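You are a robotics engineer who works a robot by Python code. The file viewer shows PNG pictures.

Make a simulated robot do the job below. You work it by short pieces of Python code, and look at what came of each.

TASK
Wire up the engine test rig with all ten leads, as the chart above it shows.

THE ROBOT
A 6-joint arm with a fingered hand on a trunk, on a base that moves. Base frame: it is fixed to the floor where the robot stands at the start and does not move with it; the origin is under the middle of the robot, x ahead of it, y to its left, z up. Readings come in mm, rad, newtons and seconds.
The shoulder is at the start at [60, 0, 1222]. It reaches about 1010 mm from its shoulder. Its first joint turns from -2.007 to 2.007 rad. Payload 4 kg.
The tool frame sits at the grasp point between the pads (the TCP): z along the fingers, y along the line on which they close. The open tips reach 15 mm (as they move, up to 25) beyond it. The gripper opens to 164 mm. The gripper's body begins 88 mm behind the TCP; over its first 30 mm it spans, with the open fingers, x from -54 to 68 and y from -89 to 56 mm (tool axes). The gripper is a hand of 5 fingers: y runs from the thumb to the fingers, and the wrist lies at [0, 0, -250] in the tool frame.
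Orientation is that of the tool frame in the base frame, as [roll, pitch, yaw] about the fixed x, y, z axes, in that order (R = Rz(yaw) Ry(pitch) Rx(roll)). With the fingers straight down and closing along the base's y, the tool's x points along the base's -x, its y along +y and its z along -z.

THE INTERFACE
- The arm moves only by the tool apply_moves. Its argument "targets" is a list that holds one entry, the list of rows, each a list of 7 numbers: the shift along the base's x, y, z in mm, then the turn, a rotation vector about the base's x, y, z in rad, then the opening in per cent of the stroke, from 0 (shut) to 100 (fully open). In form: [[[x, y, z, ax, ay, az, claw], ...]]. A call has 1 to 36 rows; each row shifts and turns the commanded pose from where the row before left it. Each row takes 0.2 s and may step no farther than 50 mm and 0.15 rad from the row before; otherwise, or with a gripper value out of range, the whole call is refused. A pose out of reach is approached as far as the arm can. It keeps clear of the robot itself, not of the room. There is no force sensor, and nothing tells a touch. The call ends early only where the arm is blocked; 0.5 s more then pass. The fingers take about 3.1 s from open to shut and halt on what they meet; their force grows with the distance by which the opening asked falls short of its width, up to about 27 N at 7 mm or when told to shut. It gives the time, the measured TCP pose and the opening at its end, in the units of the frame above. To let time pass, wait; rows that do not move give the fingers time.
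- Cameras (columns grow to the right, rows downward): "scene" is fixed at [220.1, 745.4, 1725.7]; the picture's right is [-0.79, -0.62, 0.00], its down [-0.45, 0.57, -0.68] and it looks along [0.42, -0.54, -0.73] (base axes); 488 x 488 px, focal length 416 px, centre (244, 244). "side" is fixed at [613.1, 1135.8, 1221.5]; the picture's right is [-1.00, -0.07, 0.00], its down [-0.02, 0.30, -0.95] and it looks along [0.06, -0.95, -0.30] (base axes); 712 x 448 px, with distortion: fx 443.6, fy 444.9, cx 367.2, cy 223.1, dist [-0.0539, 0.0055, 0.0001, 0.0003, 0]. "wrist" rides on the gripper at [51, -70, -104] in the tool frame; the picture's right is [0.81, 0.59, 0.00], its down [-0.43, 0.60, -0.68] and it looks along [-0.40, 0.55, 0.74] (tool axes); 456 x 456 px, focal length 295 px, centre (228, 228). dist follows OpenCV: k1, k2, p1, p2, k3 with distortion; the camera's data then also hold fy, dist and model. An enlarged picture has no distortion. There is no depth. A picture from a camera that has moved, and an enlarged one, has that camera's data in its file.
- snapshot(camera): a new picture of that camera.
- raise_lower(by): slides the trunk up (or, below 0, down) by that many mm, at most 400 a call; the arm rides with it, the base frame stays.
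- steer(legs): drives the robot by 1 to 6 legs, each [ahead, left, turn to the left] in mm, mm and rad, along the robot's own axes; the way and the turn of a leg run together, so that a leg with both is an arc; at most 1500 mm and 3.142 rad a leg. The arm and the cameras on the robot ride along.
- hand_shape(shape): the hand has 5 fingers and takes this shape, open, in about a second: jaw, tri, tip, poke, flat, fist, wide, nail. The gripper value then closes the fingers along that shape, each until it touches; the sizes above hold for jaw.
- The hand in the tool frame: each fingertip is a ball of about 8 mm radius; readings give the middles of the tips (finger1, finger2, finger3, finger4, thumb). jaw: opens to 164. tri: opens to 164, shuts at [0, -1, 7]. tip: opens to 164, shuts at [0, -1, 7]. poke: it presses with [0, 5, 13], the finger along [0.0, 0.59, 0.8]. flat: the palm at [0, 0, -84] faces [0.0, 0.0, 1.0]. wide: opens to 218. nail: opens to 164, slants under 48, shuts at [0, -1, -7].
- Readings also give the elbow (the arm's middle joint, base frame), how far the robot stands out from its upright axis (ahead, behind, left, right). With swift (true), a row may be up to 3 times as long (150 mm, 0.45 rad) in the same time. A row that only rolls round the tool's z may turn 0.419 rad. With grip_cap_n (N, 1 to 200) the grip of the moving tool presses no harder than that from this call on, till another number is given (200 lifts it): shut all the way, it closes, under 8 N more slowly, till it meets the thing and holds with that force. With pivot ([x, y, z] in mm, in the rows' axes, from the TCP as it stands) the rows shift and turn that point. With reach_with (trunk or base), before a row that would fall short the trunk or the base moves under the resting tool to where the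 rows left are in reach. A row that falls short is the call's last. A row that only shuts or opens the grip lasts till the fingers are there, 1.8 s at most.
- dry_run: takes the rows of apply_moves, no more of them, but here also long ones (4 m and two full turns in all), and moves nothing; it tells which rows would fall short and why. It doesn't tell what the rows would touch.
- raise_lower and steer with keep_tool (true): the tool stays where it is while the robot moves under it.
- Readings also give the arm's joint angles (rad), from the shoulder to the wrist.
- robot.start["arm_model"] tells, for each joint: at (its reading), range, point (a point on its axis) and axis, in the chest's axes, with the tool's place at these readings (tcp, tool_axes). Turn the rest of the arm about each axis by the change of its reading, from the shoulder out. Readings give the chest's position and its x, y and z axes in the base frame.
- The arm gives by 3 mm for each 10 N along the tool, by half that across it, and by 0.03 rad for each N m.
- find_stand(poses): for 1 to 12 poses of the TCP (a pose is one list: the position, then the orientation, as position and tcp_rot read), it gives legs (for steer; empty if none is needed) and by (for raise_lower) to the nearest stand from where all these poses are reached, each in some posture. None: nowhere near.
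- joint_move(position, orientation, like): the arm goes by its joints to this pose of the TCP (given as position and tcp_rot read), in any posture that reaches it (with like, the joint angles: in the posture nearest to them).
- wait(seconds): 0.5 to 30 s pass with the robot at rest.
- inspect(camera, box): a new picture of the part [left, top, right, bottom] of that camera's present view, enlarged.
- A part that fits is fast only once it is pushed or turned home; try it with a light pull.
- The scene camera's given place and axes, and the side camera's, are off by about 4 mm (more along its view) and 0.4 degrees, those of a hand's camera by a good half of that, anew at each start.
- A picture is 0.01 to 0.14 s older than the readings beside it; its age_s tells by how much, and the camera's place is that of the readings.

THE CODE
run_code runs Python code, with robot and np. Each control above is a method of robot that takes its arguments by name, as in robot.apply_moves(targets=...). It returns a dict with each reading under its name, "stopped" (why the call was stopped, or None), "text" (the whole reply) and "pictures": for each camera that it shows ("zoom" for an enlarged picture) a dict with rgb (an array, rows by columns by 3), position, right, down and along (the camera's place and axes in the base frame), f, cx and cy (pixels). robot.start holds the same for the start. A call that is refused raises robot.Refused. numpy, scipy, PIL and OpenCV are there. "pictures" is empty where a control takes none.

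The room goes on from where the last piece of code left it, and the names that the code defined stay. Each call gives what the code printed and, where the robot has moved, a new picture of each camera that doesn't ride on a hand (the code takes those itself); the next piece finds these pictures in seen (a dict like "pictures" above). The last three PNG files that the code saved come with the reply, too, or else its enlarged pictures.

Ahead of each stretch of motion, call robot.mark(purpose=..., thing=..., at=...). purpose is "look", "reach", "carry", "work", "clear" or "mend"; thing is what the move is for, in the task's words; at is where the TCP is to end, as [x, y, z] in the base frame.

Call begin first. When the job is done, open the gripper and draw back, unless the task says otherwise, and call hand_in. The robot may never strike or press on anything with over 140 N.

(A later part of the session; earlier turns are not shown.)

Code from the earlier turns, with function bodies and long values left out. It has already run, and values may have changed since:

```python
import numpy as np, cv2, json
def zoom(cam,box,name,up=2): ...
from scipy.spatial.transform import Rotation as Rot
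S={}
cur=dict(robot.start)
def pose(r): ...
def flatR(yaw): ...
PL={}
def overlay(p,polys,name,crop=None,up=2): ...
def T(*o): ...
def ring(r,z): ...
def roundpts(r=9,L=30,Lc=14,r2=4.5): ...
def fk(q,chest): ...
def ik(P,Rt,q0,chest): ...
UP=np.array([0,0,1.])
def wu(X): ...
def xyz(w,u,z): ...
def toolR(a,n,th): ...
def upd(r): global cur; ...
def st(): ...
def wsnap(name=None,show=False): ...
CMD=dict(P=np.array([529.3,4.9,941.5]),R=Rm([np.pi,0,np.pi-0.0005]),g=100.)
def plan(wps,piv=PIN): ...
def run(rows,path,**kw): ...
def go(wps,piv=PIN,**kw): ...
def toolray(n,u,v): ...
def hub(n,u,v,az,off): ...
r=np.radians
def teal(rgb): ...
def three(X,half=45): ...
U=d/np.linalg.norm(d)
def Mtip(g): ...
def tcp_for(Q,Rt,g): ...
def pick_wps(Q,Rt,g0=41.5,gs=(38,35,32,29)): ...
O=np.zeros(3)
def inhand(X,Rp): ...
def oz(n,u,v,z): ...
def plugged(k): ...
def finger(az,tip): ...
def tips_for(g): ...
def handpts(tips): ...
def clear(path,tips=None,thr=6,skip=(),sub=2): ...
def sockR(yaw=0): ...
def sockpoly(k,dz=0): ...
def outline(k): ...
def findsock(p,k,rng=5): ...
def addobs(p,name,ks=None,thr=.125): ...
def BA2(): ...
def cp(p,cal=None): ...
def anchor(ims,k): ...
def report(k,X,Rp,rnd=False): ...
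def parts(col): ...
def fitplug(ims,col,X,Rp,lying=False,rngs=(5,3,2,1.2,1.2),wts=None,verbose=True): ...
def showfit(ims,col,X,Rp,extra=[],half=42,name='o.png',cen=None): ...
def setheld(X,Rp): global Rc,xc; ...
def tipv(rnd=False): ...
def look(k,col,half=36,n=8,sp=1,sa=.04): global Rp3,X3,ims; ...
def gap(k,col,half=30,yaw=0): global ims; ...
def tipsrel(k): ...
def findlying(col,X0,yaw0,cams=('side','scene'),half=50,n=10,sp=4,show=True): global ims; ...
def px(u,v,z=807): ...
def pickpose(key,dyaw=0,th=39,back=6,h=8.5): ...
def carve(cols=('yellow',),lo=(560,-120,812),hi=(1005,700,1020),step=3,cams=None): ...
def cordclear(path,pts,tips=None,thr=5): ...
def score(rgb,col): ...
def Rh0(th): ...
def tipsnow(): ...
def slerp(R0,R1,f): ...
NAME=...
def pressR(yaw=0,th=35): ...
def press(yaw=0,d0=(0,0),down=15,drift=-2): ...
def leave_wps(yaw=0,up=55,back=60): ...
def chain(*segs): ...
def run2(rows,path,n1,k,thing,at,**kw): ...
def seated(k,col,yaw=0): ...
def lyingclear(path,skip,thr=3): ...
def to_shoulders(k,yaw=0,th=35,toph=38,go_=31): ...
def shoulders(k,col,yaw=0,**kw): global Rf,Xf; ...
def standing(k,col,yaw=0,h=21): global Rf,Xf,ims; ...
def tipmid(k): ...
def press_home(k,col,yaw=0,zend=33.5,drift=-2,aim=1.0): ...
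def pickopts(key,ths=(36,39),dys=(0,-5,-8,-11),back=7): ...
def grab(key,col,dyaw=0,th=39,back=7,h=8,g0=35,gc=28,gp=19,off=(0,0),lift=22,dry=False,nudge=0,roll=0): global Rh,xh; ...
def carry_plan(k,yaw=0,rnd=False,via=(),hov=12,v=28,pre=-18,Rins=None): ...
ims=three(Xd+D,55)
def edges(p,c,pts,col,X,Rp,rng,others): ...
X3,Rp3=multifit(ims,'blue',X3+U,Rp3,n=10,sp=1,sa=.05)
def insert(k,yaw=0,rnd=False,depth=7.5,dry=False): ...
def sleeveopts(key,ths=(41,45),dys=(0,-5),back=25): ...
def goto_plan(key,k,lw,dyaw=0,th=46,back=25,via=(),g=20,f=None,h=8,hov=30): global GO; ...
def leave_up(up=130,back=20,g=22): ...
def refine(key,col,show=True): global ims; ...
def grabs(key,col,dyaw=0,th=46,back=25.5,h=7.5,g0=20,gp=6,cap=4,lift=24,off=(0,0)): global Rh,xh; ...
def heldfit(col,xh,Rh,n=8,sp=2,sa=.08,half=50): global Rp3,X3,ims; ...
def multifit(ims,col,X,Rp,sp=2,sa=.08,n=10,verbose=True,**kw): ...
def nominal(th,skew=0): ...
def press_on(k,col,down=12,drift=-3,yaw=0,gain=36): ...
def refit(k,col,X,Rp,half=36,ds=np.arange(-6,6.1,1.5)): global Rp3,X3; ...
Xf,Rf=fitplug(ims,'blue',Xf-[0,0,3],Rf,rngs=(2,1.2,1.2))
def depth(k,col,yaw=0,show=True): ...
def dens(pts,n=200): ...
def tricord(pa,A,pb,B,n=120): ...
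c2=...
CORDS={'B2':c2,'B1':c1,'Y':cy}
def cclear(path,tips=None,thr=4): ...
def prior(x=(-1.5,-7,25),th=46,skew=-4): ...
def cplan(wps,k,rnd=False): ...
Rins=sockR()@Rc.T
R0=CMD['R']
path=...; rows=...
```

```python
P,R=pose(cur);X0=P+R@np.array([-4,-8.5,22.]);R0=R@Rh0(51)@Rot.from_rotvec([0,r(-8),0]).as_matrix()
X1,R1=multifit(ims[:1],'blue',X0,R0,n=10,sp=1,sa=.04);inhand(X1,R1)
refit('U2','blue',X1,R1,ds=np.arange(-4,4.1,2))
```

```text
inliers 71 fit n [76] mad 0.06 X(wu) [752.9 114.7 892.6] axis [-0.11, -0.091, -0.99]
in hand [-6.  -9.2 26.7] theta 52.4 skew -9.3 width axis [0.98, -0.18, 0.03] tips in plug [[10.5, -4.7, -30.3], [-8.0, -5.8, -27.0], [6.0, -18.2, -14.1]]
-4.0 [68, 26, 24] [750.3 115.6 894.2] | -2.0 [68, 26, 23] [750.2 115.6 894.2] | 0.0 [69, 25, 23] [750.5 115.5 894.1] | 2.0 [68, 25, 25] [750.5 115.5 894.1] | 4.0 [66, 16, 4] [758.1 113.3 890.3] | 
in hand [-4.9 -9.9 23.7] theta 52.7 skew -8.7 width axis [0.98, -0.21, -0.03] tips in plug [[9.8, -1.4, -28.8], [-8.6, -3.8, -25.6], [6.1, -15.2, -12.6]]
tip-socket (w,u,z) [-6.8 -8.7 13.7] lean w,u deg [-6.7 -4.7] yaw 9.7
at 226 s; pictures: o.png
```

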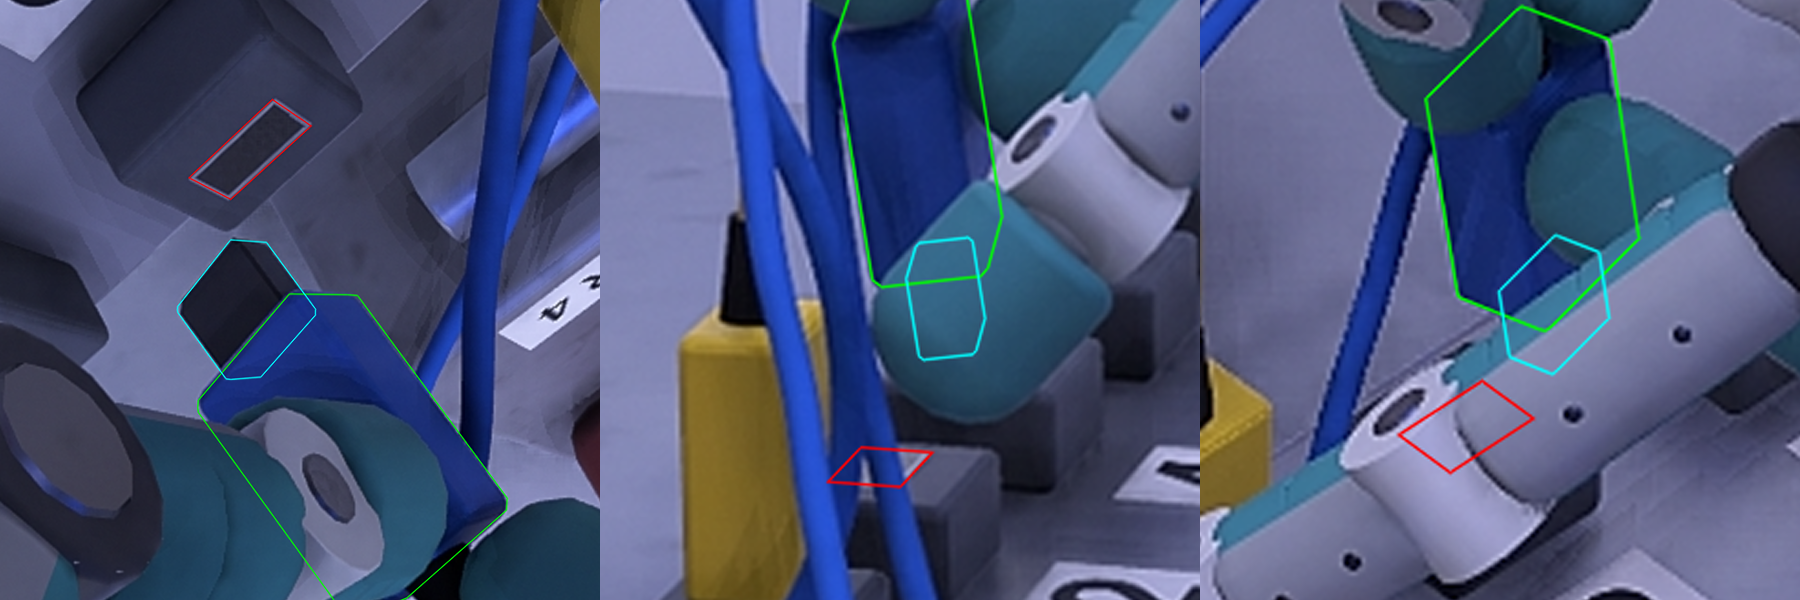

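```python
def align(k,h=4,yaw=0,rnd=False,frac=1,dry=False):
    setheld(X3,Rp3)
    Rins=Rot.from_rotvec(np.cross(Rp3[:,2],-UP)).as_matrix()@CMD['R'] if rnd else sockR(yaw)@Rc.T
    Rins=slerp(CMD['R'],Rins,frac);t=np.array(cur['fingertips'])
    rows,path=plan([(S[k]+[0,0,h],Rins,None,4.5)],tipv(rnd))
    print('clear',clear(path,t,4),'home',clear([(S[k]-[0,0,12]-Rins@tipv(rnd),Rins,0)],t,6))
    if not dry: run(rows,path)
def relook(k,col,half=36,ds=(-2,0,2)):
    global ims
    X=CMD['P']+CMD['R']@xc;Rp=CMD['R']@Rc
    ims=three((X+S[k])/2,50);anchor(ims,k)
    X1,R1=multifit(ims[:1],col,X,Rp,n=6,sp=.7,sa=.03)
    c=cp(ims[0]);d=X1-c['position'];d/=np.linalg.norm(d);X1=X1+((X-X1)@d)*d
    refit(k,col,X1,R1,half,ds)
align('U2',dry=True);align('U2',frac=.7,dry=True)
```

```text
clear {} home {'unit/f4.7': (3.2, 0)}
clear {} home {}
at 226 s; pictures: none, as the robot has not moved
```

```python
robot.mark(purpose='work',thing='push plug into '+NAME['U2'],at=(S['U2']+[0,0,35]).round(0).tolist())
align('U2');relook('U2','blue')
```

```text
clear {} home {'unit/f4.7': (3.2, 0)}
t 227.2 err [-1.6  0.9  0.9] [0.18, 0.44, -0.42] w 13.7
wrist [-0.5 -2.3] 0.15; side no socket; scene no socket; 
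inliers 70 fit n [77] mad 0.06 X(wu) [755.1 120.7 884. ] axis [-0.048, -0.008, -0.999]
-2 [71, 19, 22] [754.  120.9 884.2] | 0 [71, 19, 23] [754.  120.9 884.1] | 2 [70, 11, 12] [755.1 120.7 883.9] | 
in hand [-7.  -9.8 23.5] theta 53.0 skew -9.6 width axis [0.96, -0.26, -0.08] tips in plug [[11.5, -0.5, -29.0], [-6.7, -4.0, -25.6], [8.9, -14.3, -12.7]]
tip-socket (w,u,z) [-0.2 -1.5  3.4] lean w,u deg [-0.7 -0.9] yaw 3.4
at 227 s; pictures: scene, side, o.png
```

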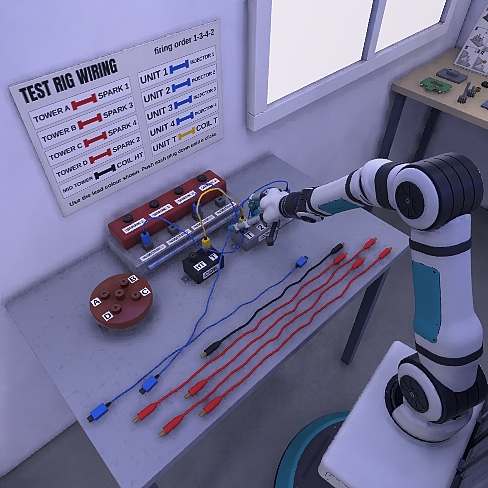

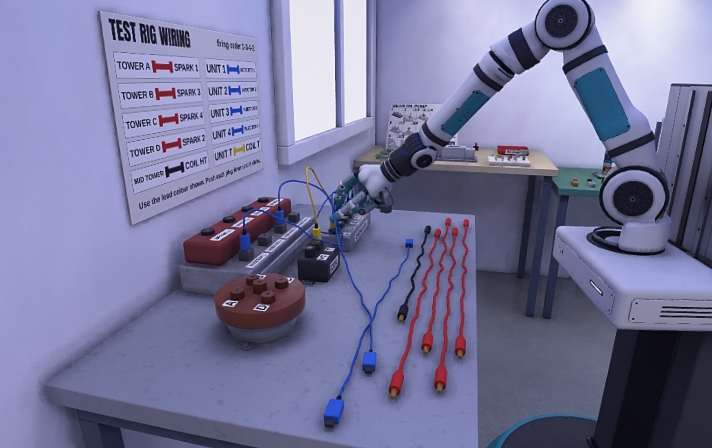

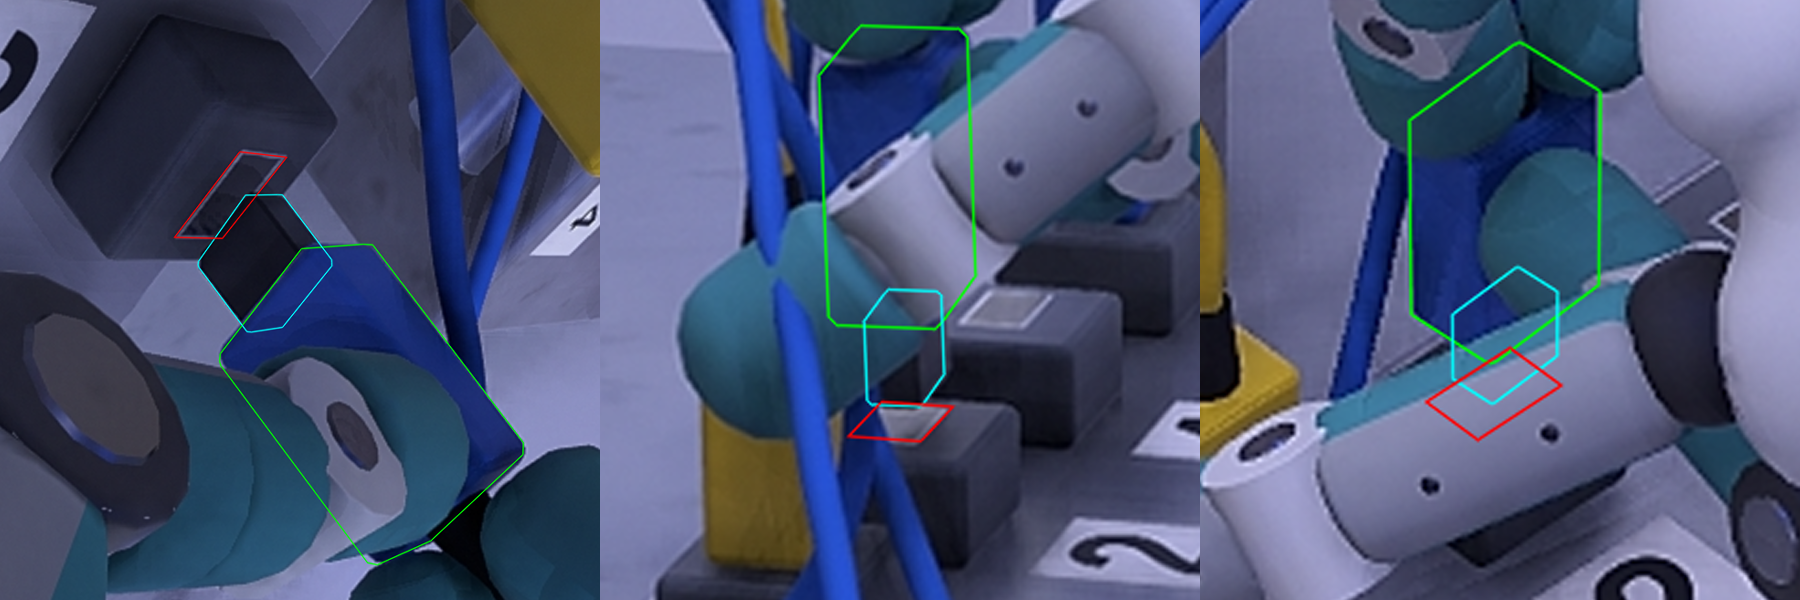

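```python
def enter(k,yaw=0,rnd=False,depth=7.5,h=2,frac=1):
    setheld(X3,Rp3)
    Rins=Rot.from_rotvec(np.cross(Rp3[:,2],-UP)).as_matrix()@CMD['R'] if rnd else sockR(yaw)@Rc.T
    Rins=slerp(CMD['R'],Rins,frac)
    rows,path=plan([(S[k]+[0,0,h],Rins,None,2),(S[k]-[0,0,depth],Rins,None,2.5)],tipv(rnd));print('clear',clear(path,cur['fingertips'],4));run(rows,path)
def stand2(k,col,yaw=0,hs=(24,22.5,21,19.5,18,16.5),keep=None):
    "plug in the mouth: starts at several depths; the wrist camera keeps its last socket offset if it is lost"
    global Xf,Rf,ims
    old=ims[0].get('shift',None);ims=three(S[k]+[0,0,18],50)
    if old is not None: ims[0]['shift']=old
    cs=[cp(p) for p in ims];best=None;rnd=col in('red','black')
    for h in hs:
      for lw in(0,-.08):
        R0=Rot.from_rotvec(lw*-U).as_matrix()@sockR(yaw);X0=S[k]+[0,0,h-27]-R0[:,2]*(30.5 if rnd else 27)
        X1,R1=fitplug(ims,col,X0,R0,rngs=(2,1.5,1.2,1.2),verbose=False)
        sc=[sum(len(edges(p,c,pts,cc,X1,R1,.5,oth)) for pts,cc,oth in parts(col)[:1]) for p,c in zip(ims,cs)]
        if best is None or sum(sc)>best[0]: best=(sum(sc),X1,R1,sc)
    Xf,Rf=best[1:3];print(best[3],end=' ');report(k,Xf,Rf,rnd);showfit(ims,col,Xf,Rf,[sockpoly(k)],half=40,cen=S[k]+[0,0,20]);tipsrel(k)
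enter('U2');stand2('U2','blue')
```

```text
clear {}
t 228.9 err [-2.9  0.5  2.2] [0.17, 0.03, -0.28] w 13.8
[36, 8, 27] tip-socket (w,u,z) [ 1.5 -1.1 -2.6] lean w,u deg [-1.4 -1.8] yaw 3.6
tips rel [[-9.8, 106.7, 35.4], [-1.8, 10.8, 49.9], [-2.6, -6.4, 48.4], [-53.9, -82.8, 1.4], [-15.5, 8.2, 33.5]]
at 229 s; pictures: scene, side, o.png
```

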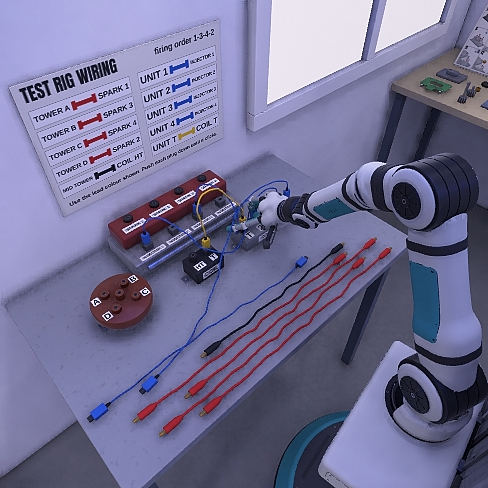

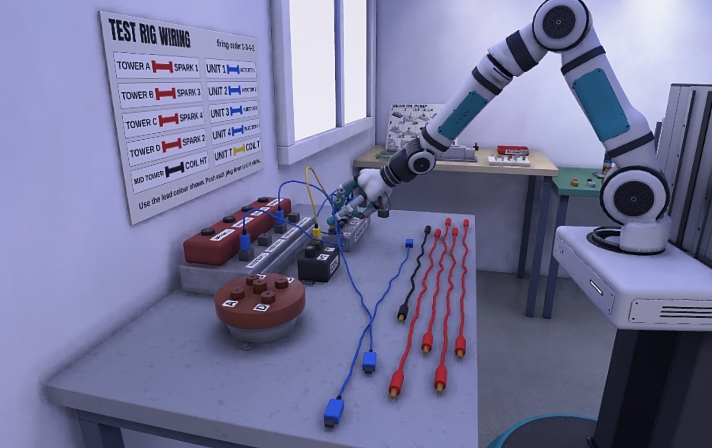

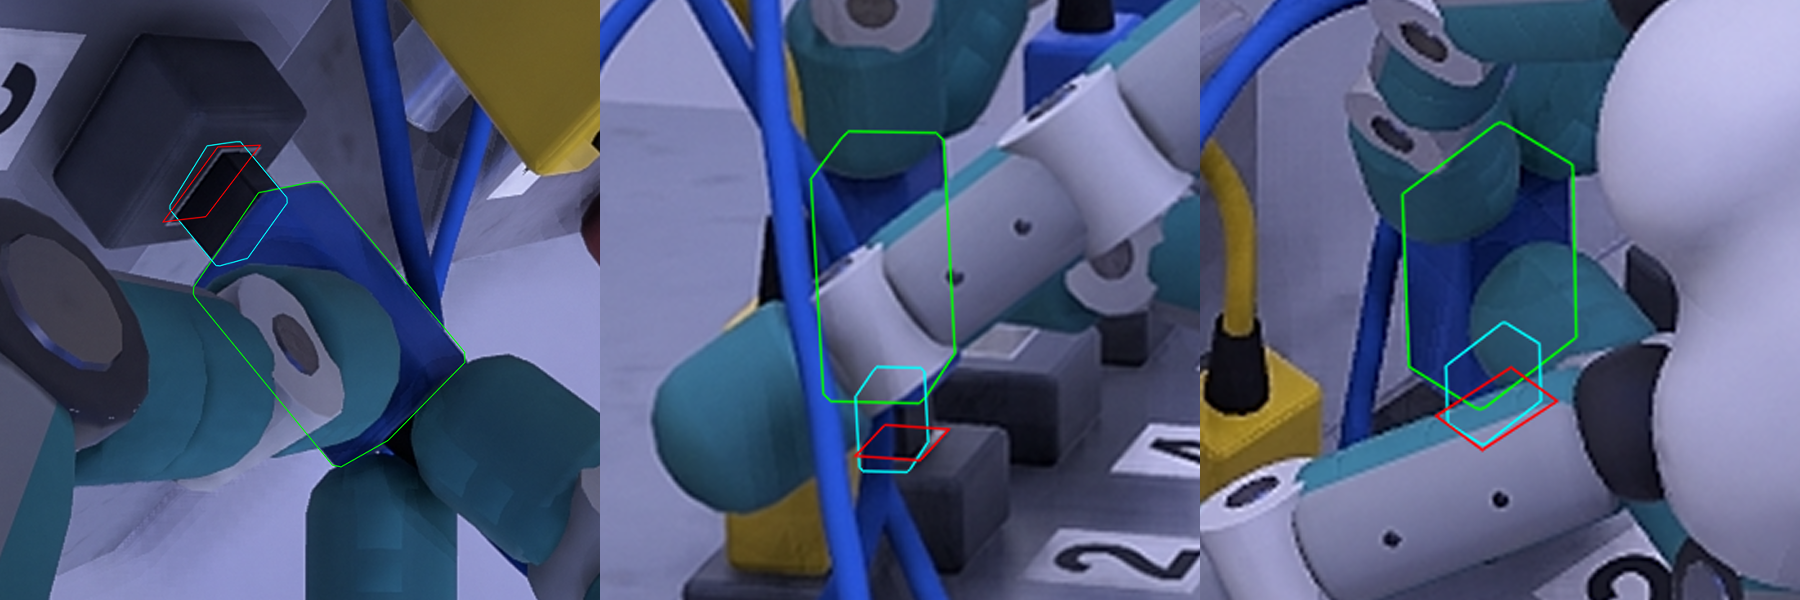

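```python
def press2(k,col,down=13.5,drift=-3,yaw=0,gain=36,back=0,th=46):
    n=CMD['R'][:,2]*[1,1,0];n/=np.linalg.norm(n);lat=Rf[:,2]*[1,1,0]*gain;pv=np.array(cur['fingertips'])[1:3].mean(0);P0=CMD['P']+CMD['R']@pv
    R1=slerp(CMD['R'],sockR(yaw)@Rh0(th).T,back)
    rows,path=plan([(P0+lat*.7+[0,0,-2]+drift*.15*n,R1,None,4),(P0+lat+[0,0,-down+.5]+drift*.7*n,None,None,2.5),(P0+lat+[0,0,-down]+drift*n,None,None,2)],pv)
    print(clear([(path[-1][0]+[0,0,4],path[-1][1],0)],cur['fingertips'],4));run(rows,path);stand2(k,col,yaw)
press2('U2','blue',back=.25,gain=20)
```

```text
{'unit/f4.7': (2.3, 0)}
t 230.6 err [-1.9  1.   8.5] [-0.05, -0.69, -0.13] w 14.5
[33, 28, 20] tip-socket (w,u,z) [ 0.9 -0.9 -8.2] lean w,u deg [-4.8 -0.4] yaw -8.0
tips rel [[-18.9, 105.8, 24.4], [-1.3, 11.7, 43.8], [-1.0, -8.1, 44.8], [-52.6, -87.1, -1.0], [-18.9, 7.2, 26.5]]
at 231 s; pictures: scene, side, o.png
```

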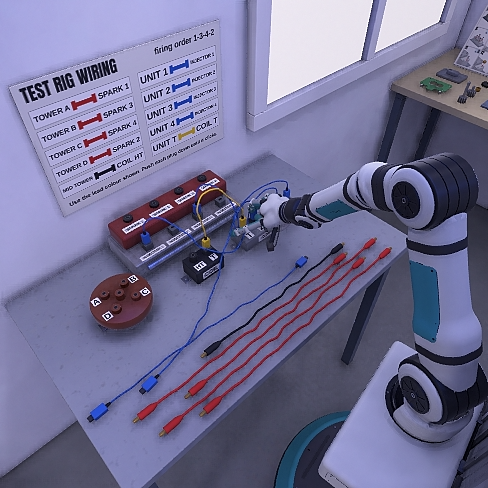

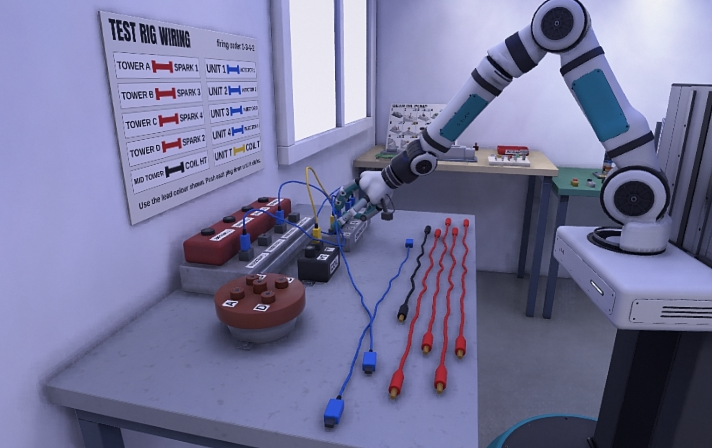

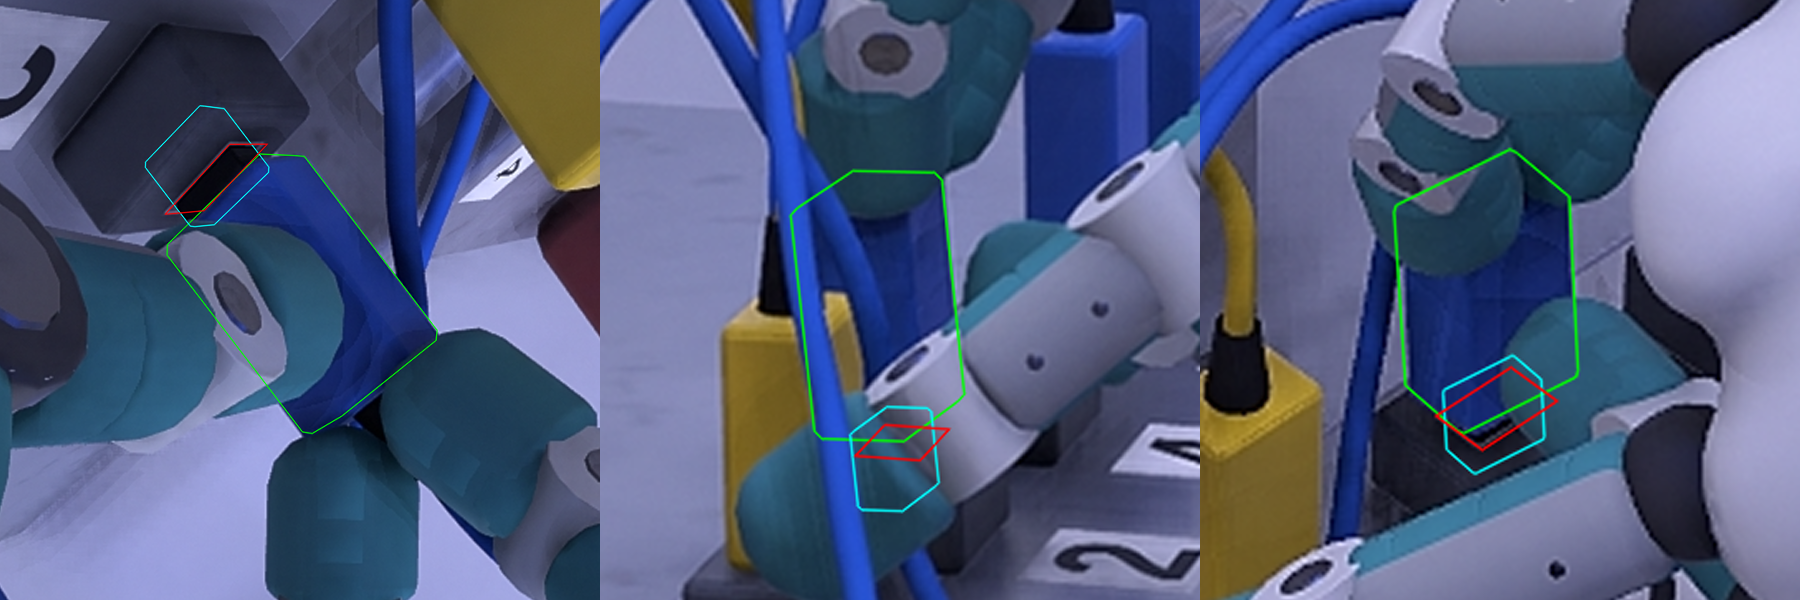

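```python
go([(CMD['P']+Rf[:,2]*[1,1,0]*42+[0,0,-2.5],None,None,1.5)],O);stand2('U2','blue')
```

```text
t 231.5 err [-1.9  1.1  8.2] [0.02, -0.66, -0.23] w 14.0
[36, 25, 29] tip-socket (w,u,z) [  1.   -1.2 -11.1] lean w,u deg [ 1.3 -1.7] yaw 1.8
tips rel [[-22.2, 105.7, 21.7], [-4.8, 11.5, 41.0], [-5.8, -7.7, 39.9], [-56.3, -87.2, -3.8], [-22.4, 7.0, 23.7]]
at 231 s; pictures: scene, side, o.png
```

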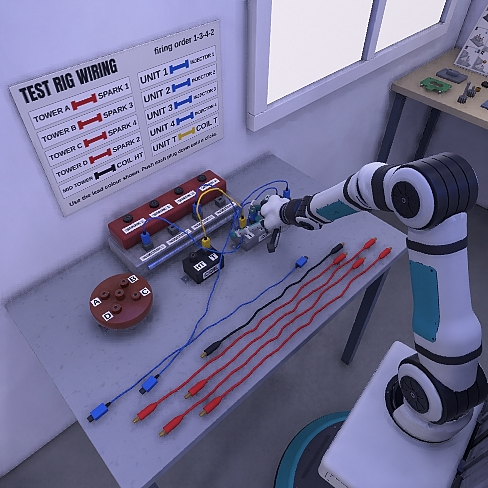

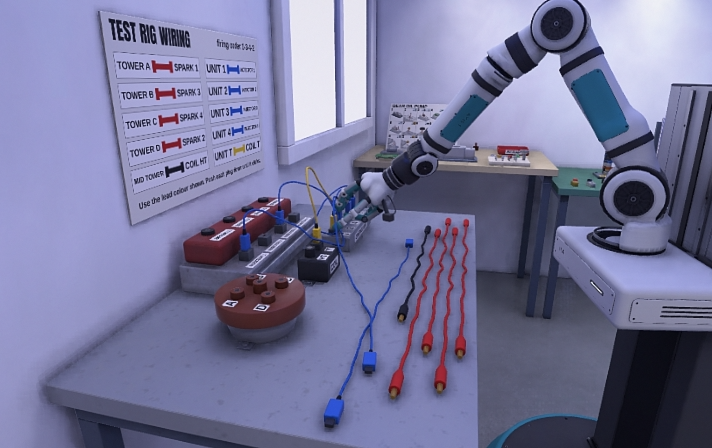

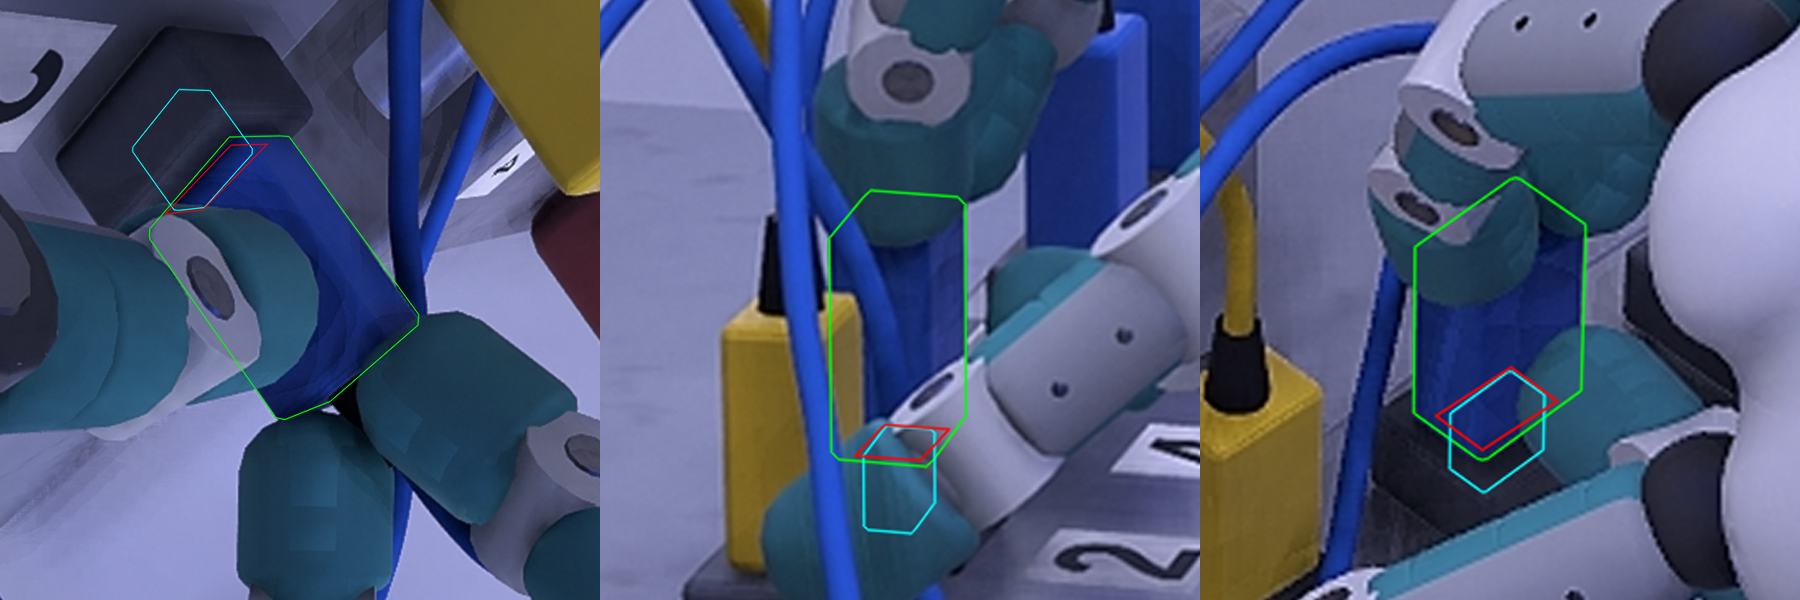

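```python
plugged('U2')
zoom('side',[265,150,415,290],'z1',up=2);zoom('scene',[180,180,300,300],'z2',up=2)
PL['B4l']=findlying('blue',px(149,384),r(88));print(wu(PL['B4l'][0]),np.degrees(PL['B4l'][1]));sleeveopts('B4l',(46,),(0,-5,5),25.5)
```

```text
inliers 197 fit n [86, 122] mad 0.17 X(wu) [554.3 646.1 805.4] axis [-0.153, 0.988, 0.027]
[554.3 646.1 805.4] 89.79915926447588
46 0 {} {'table/f2.7': (0.1, 0), 'table/f3.7': (0.1, 0)} {}
46 -5 {} {'table/f2.7': (0.1, 0), 'table/f3.7': (0.1, 0)} {}
46 5 {} {'table/f2.7': (0.1, 0), 'table/f3.7': (0.1, 0)} {}
at 231 s; pictures: z1.png, z2.png, o.png
```

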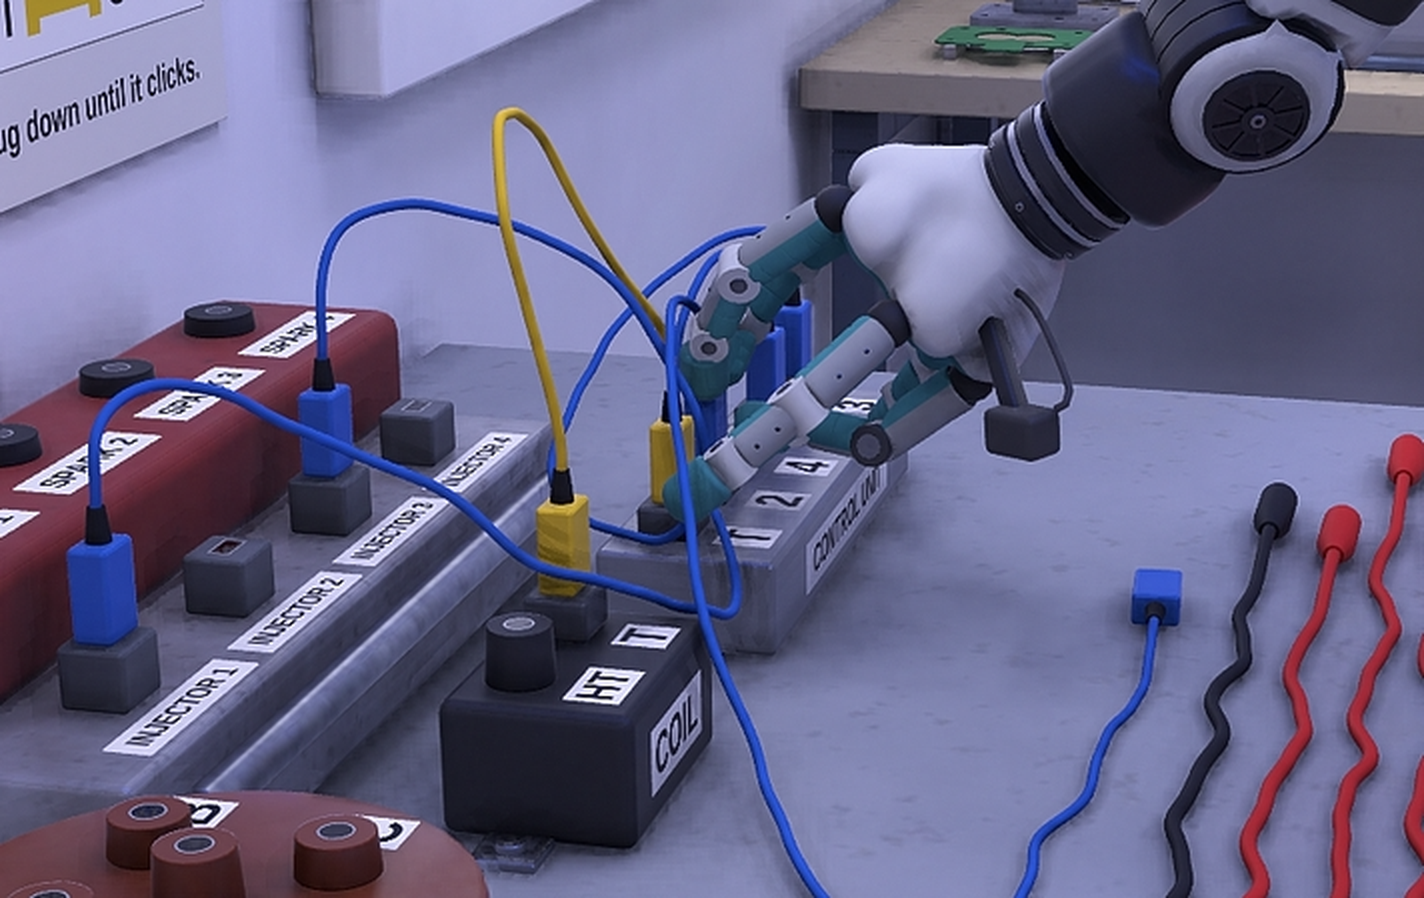

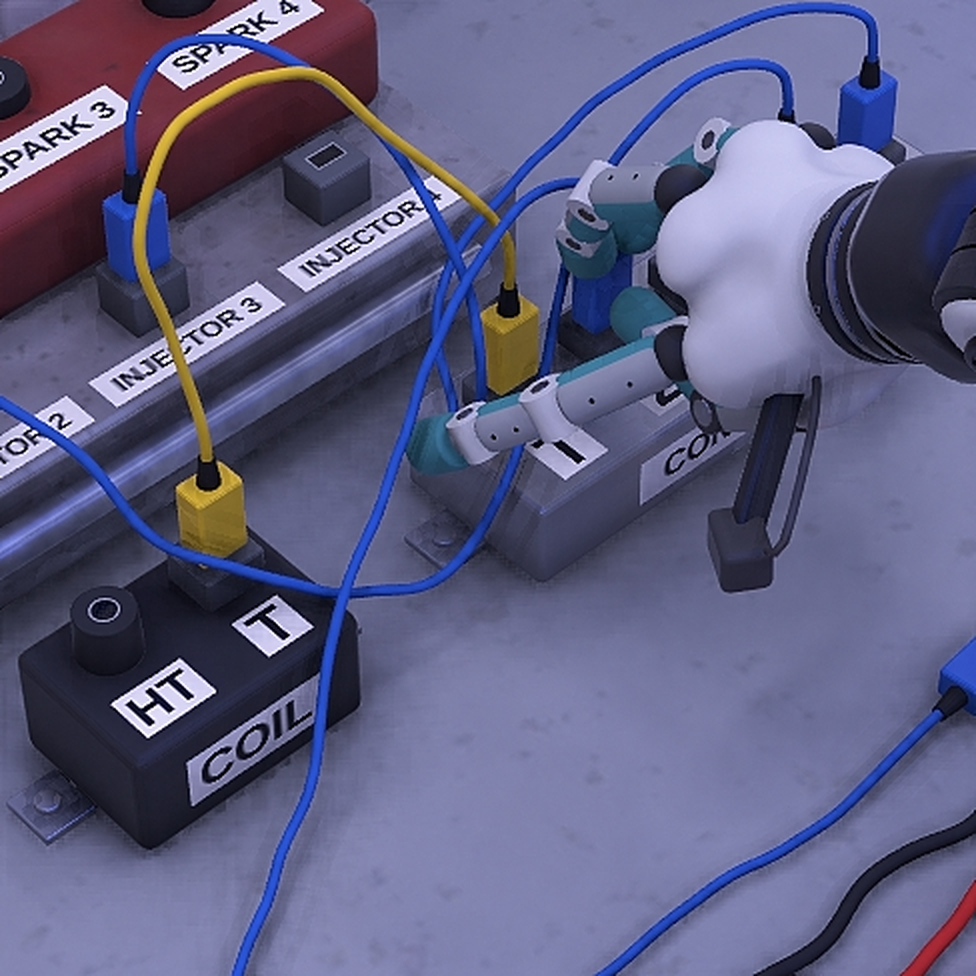

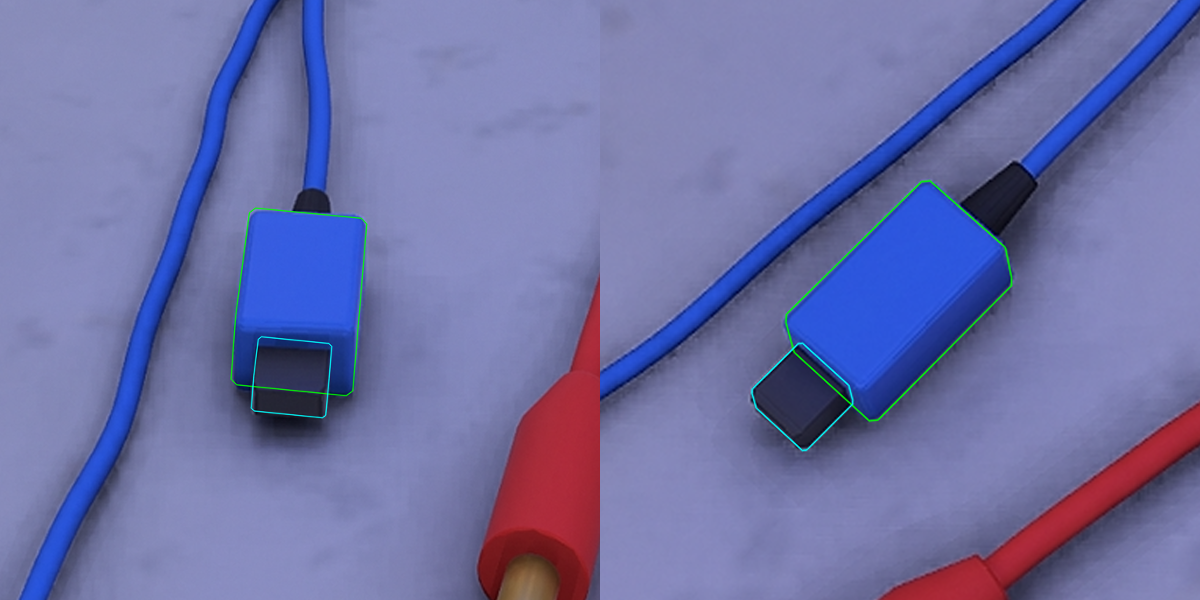

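```python
CORDS.pop('B2');lw=leave_wps();lw[2]=(lw[2][0]-4*U,)+lw[2][1:];lw[3]=(lw[3][0]-8*U+[0,0,6],)+lw[3][1:]
path=goto_plan('B4l','U2',lw,th=47.5,via=[xyz(615,170,965),xyz(565,400,945)],f=[.12,.62]);print(cclear(path))
run2(*GO);refine('B4l','blue');depth('U2','blue',show=False);
```

```text
27 {} | pick {} {} every row is in reach
{}
t 233.5 err [-3.1  1.3  1.3] [0.24, -0.01, -0.43] w 53.9
t 238.2 err [-1.2  1.2 -1.2] [0.16, 0.34, 0.03] w 32.5
inliers 99 fit n [101] mad 0.05 X(wu) [552.7 647.5 806.1] axis [-0.148, 0.989, -0.0]
  moved [-1.6  1.4  0.7] 89.5 roll -6.2
fit n [53, 71] mad 0.15 X(wu) [754.2 121.9 869.7] axis [0.005, -0.016, -1.0]
U2 tip-socket (w,u,z) [  0.4  -0.6 -11.1] lean w,u deg [ 0.3 -0.9] yaw 1.8
at 238 s; pictures: scene, side, o.png
```

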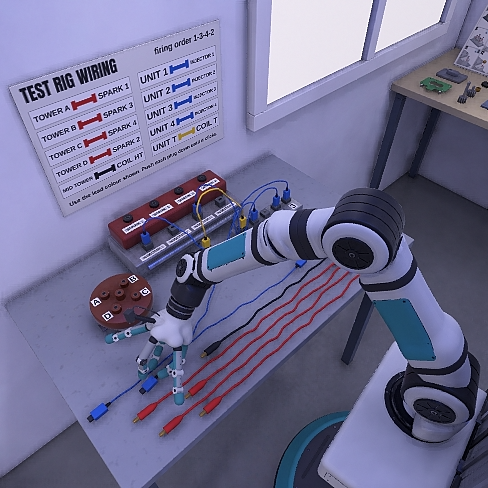

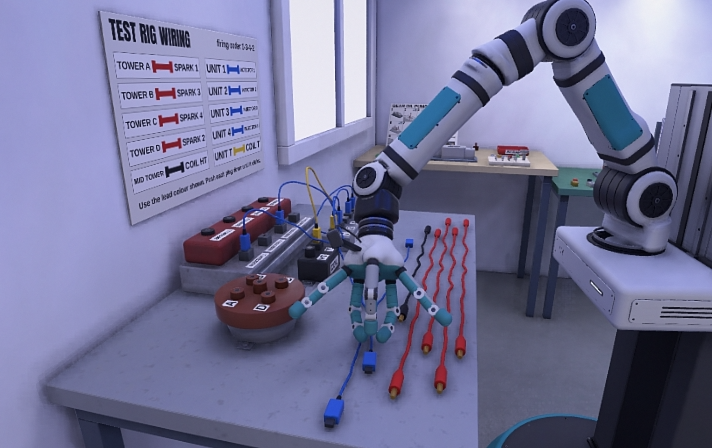

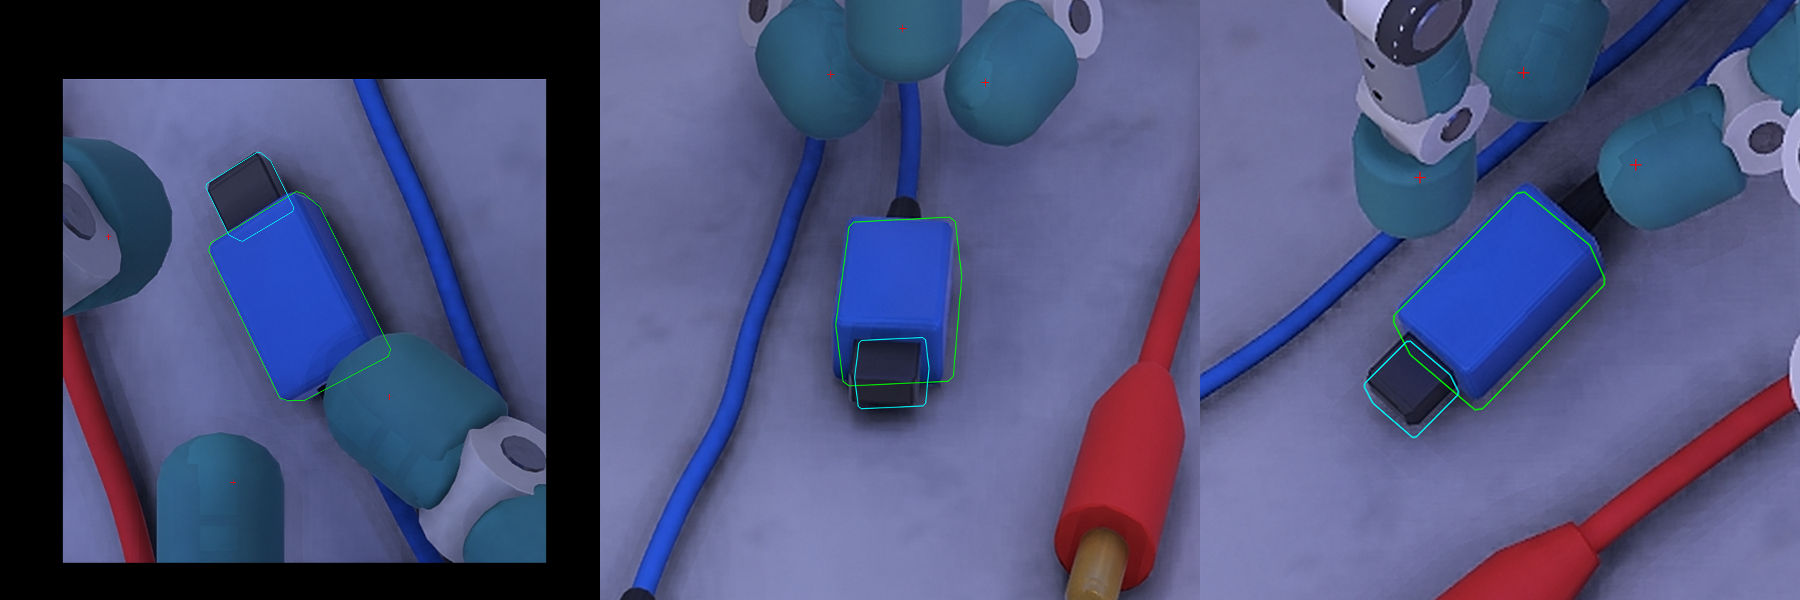

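```python
grabs('B4l','blue',th=47.5,h=9,g0=18,off=(.4,0))
```

```text
clear {} {}
t 240.4 err [-4.4  1.6 -0.5] [-0.0, 0.46, -0.28] w 13.9
t 241.6 err [-1.9 -0.2 -0.1] [0.11, 0.34, -0.17] w 13.6
[[96.7, -32.2, -0.2], [8.2, 8.1, 5.8], [-10.1, 10.3, 5.7], [-98.9, -31.8, 0.2], [-0.3, -11.5, 3.5]]
inliers 186 fit n [52, 67, 93] mad 0.12 X(wu) [551.1 646.8 830.8] axis [-0.148, 0.987, -0.059]
wrist shift [ 1.8 -4.1 -1. ]
in hand [-1.4 -6.9 26.2] theta 44.0 skew -0.2 width axis [1.0, -0.07, -0.06] tips in plug [[9.8, -2.5, -25.1], [-8.6, -2.7, -26.6], [2.8, -18.9, -13.1]]
at 242 s; pictures: scene, side, o.png
```

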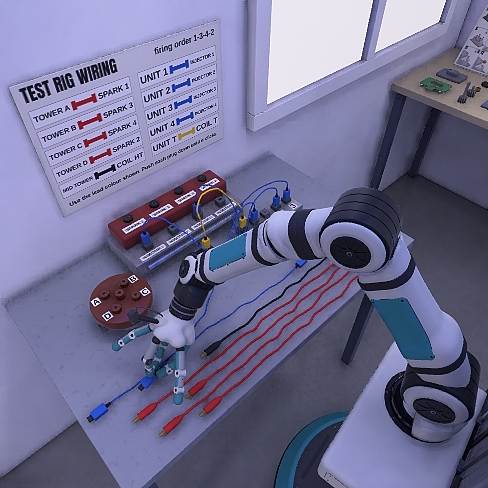

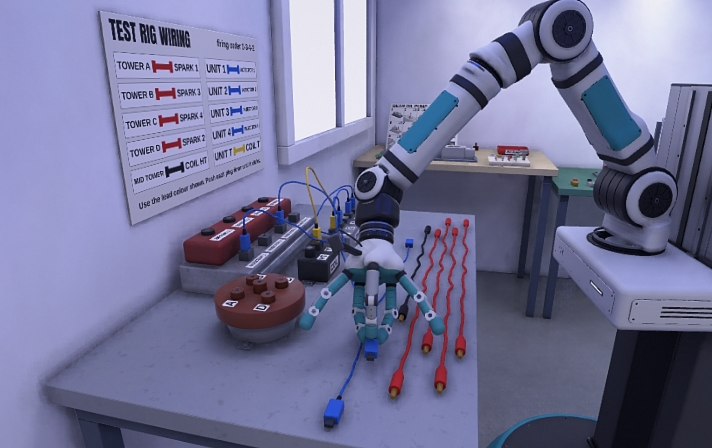

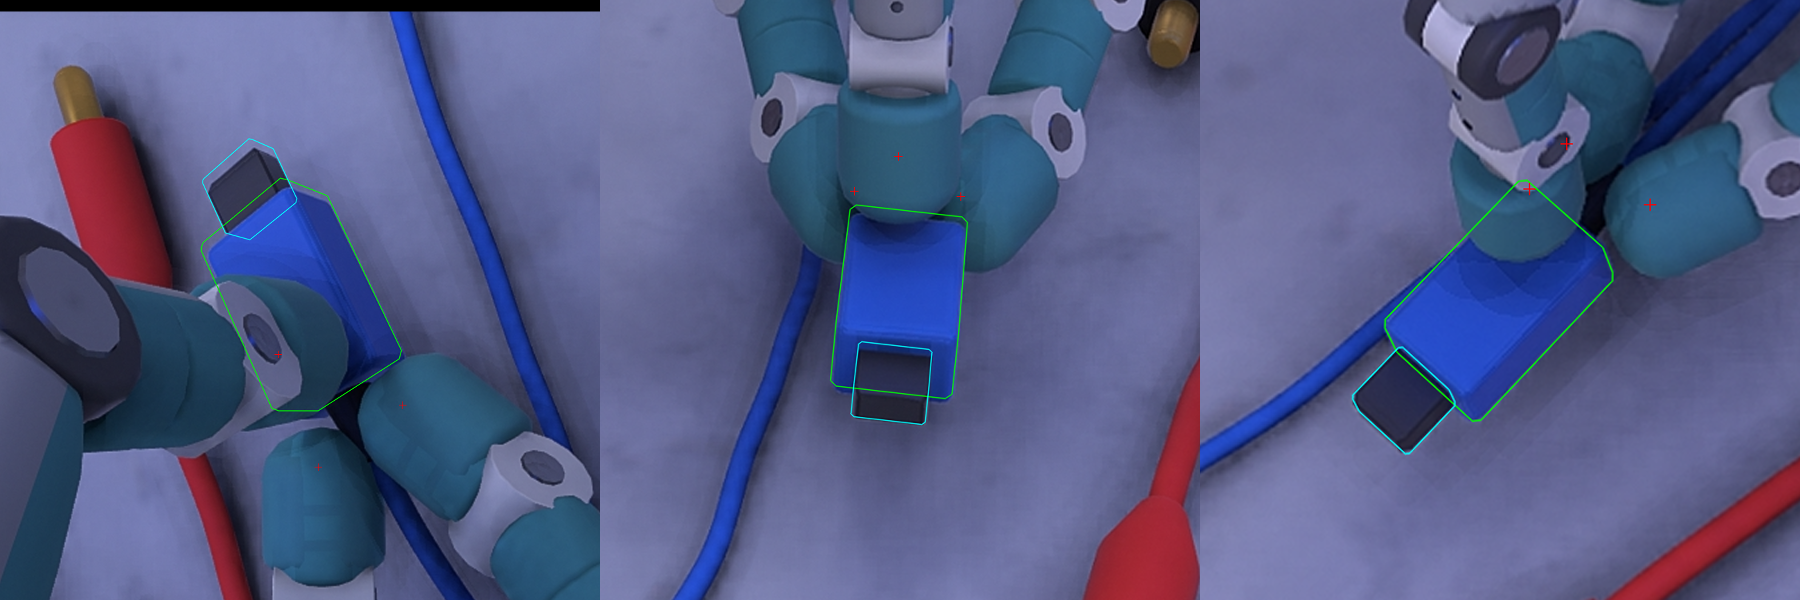

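```python
CORDS['B2']=c2[wu(c2)[:,1]>300] if wu(c2).ndim==2 else c2
prior((-1.5,-7,25.5),46,-1);Rins=sockR()@Rc.T;R0=CMD['R']
rows,path=cplan([(xyz(565,640,905),slerp(R0,Rins,.17),None,24),(xyz(655,540,955),slerp(R0,Rins,.7),None,28),(xyz(780,450,975),Rins,None,30),(xyz(868,395,965),Rins,None,26),(xyz(870,343,920),Rins,None,20),(S['I2']+[0,0,13],Rins,None,12)],'I2')
for i,(P,R,g) in enumerate(path): print(i,wu(P+R@tipv()).round(0),end=' ')
```

```text
Traceback (most recent call last):
  File "code131", line 2, in <module>
    CORDS['B2']=c2[wu(c2)[:,1]>300] if wu(c2).ndim==2 else c2
                                       ~~^^^^
  File "code13", line 3, in wu
    def wu(X): return np.array([X@Wv,X@U,X[2]])
                      ~~~~~~~~^^^^^^^^^^^^^^^^^
ValueError: setting an array element with a sequence. The requested array has an inhomogeneous shape after 1 dimensions. The detected shape was (3,) + inhomogeneous part.
at 242 s; pictures: none, as the robot has not moved
```

```python
CORDS['B2']=c2[c2@U>300]
prior((-1.5,-7,25.5),46,-1);Rins=sockR()@Rc.T;R0=CMD['R']
rows,path=cplan([(xyz(565,640,905),slerp(R0,Rins,.17),None,24),(xyz(655,540,955),slerp(R0,Rins,.7),None,28),(xyz(780,450,975),Rins,None,30),(xyz(868,395,965),Rins,None,26),(xyz(870,343,920),Rins,None,20),(S['I2']+[0,0,13],Rins,None,12)],'I2')
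for i,(P,R,g) in enumerate(path): print(i,wu(P+R@tipv()).round(0),end=' ')
```

```text
30 rows; path {} {'Y/palm': (-18.5, 27), 'Y/f4': (1.0, 26)} | home {}
every row is in reach
0 [551. 665. 849.] 1 [556. 657. 868.] 2 [560. 648. 886.] 3 [565. 640. 905.] 4 [576. 628. 911.] 5 [588. 615. 918.] 6 [599. 602. 924.] 7 [610. 590. 930.] 8 [621. 578. 936.] 9 [632. 565. 942.] 10 [644. 552. 949.] 11 [655. 540. 955.] 12 [676. 525. 958.] 13 [697. 510. 962.] 14 [718. 495. 965.] 15 [738. 480. 968.] 16 [759. 465. 972.] 17 [780. 450. 975.] 18 [798. 439. 973.] 19 [815. 428. 971.] 20 [833. 417. 969.] 21 [850. 406. 967.] 22 [868. 395. 965.] 23 [868. 382. 954.] 24 [869. 369. 942.] 25 [869. 356. 931.] 26 [870. 343. 920.] 27 [869. 342. 912.] 28 [869. 340. 903.] 29 [868. 339. 895.]
at 242 s; pictures: scene, side
```

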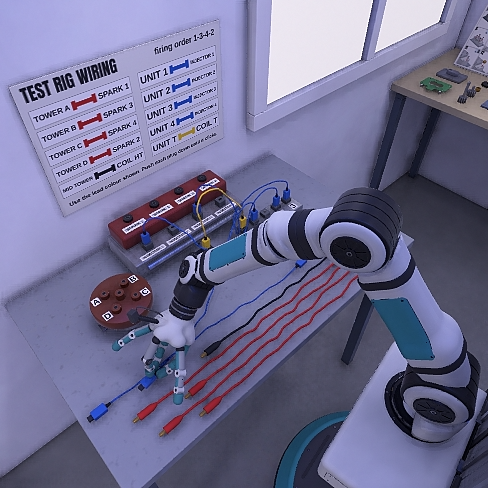

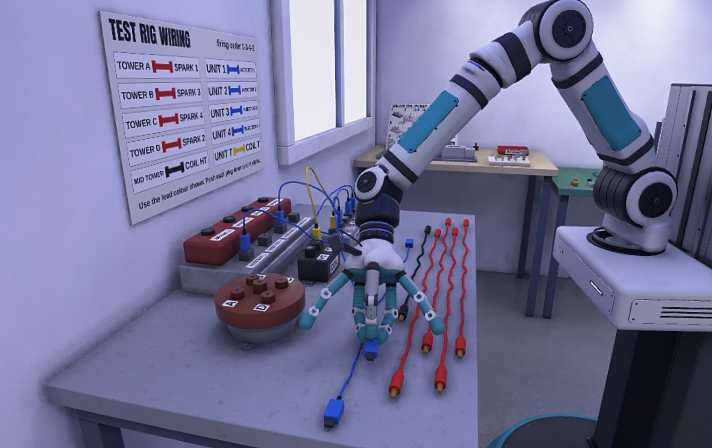

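```python
rows,path=cplan([(xyz(565,640,905),slerp(R0,Rins,.17),None,24),(xyz(655,540,958),slerp(R0,Rins,.7),None,28),(xyz(780,450,983),Rins,None,30),(xyz(870,388,976),Rins,None,28),(xyz(870,343,922),Rins,None,20),(S['I2']+[0,0,13],Rins,None,12)],'I2')
run(rows,path);relook('I2','blue',ds=(-4,-2,0,2,4))
```

```text
29 rows; path {} {'Y/f4': (0.7, 25), 'Y/palm': (-17.9, 26)} | home {}
every row is in reach
t 247.7 err [-2.9  0.7  0.8] [0.1, 0.52, -0.3] w 13.1
wrist [ 0.4 -2.4] 0.21; side no socket; scene no socket; 
inliers 53 fit n [57] mad 0.09 X(wu) [866.  340.  918.1] axis [0.035, 0.01, -0.999]
-4 [48, 30, 11] [863.6 340.9 920.2] | -2 [48, 29, 11] [864.  340.7 920. ] | 0 [48, 30, 12] [863.6 340.9 920.2] | 2 [49, 29, 11] [864.  340.7 920. ] | 4 [48, 30, 12] [863.7 340.9 920.2] | 
in hand [-1.4 -9.5 26.3] theta 47.3 skew 1.2 width axis [1.0, 0.03, -0.0] tips in plug [[10.1, -3.3, -26.6], [-7.6, -2.4, -27.4], [1.1, -18.2, -13.9]]
tip-socket (w,u,z) [-5.2  3.1 11.2] lean w,u deg [-1.7  2.1] yaw -0.8
at 248 s; pictures: scene, side, o.png
```

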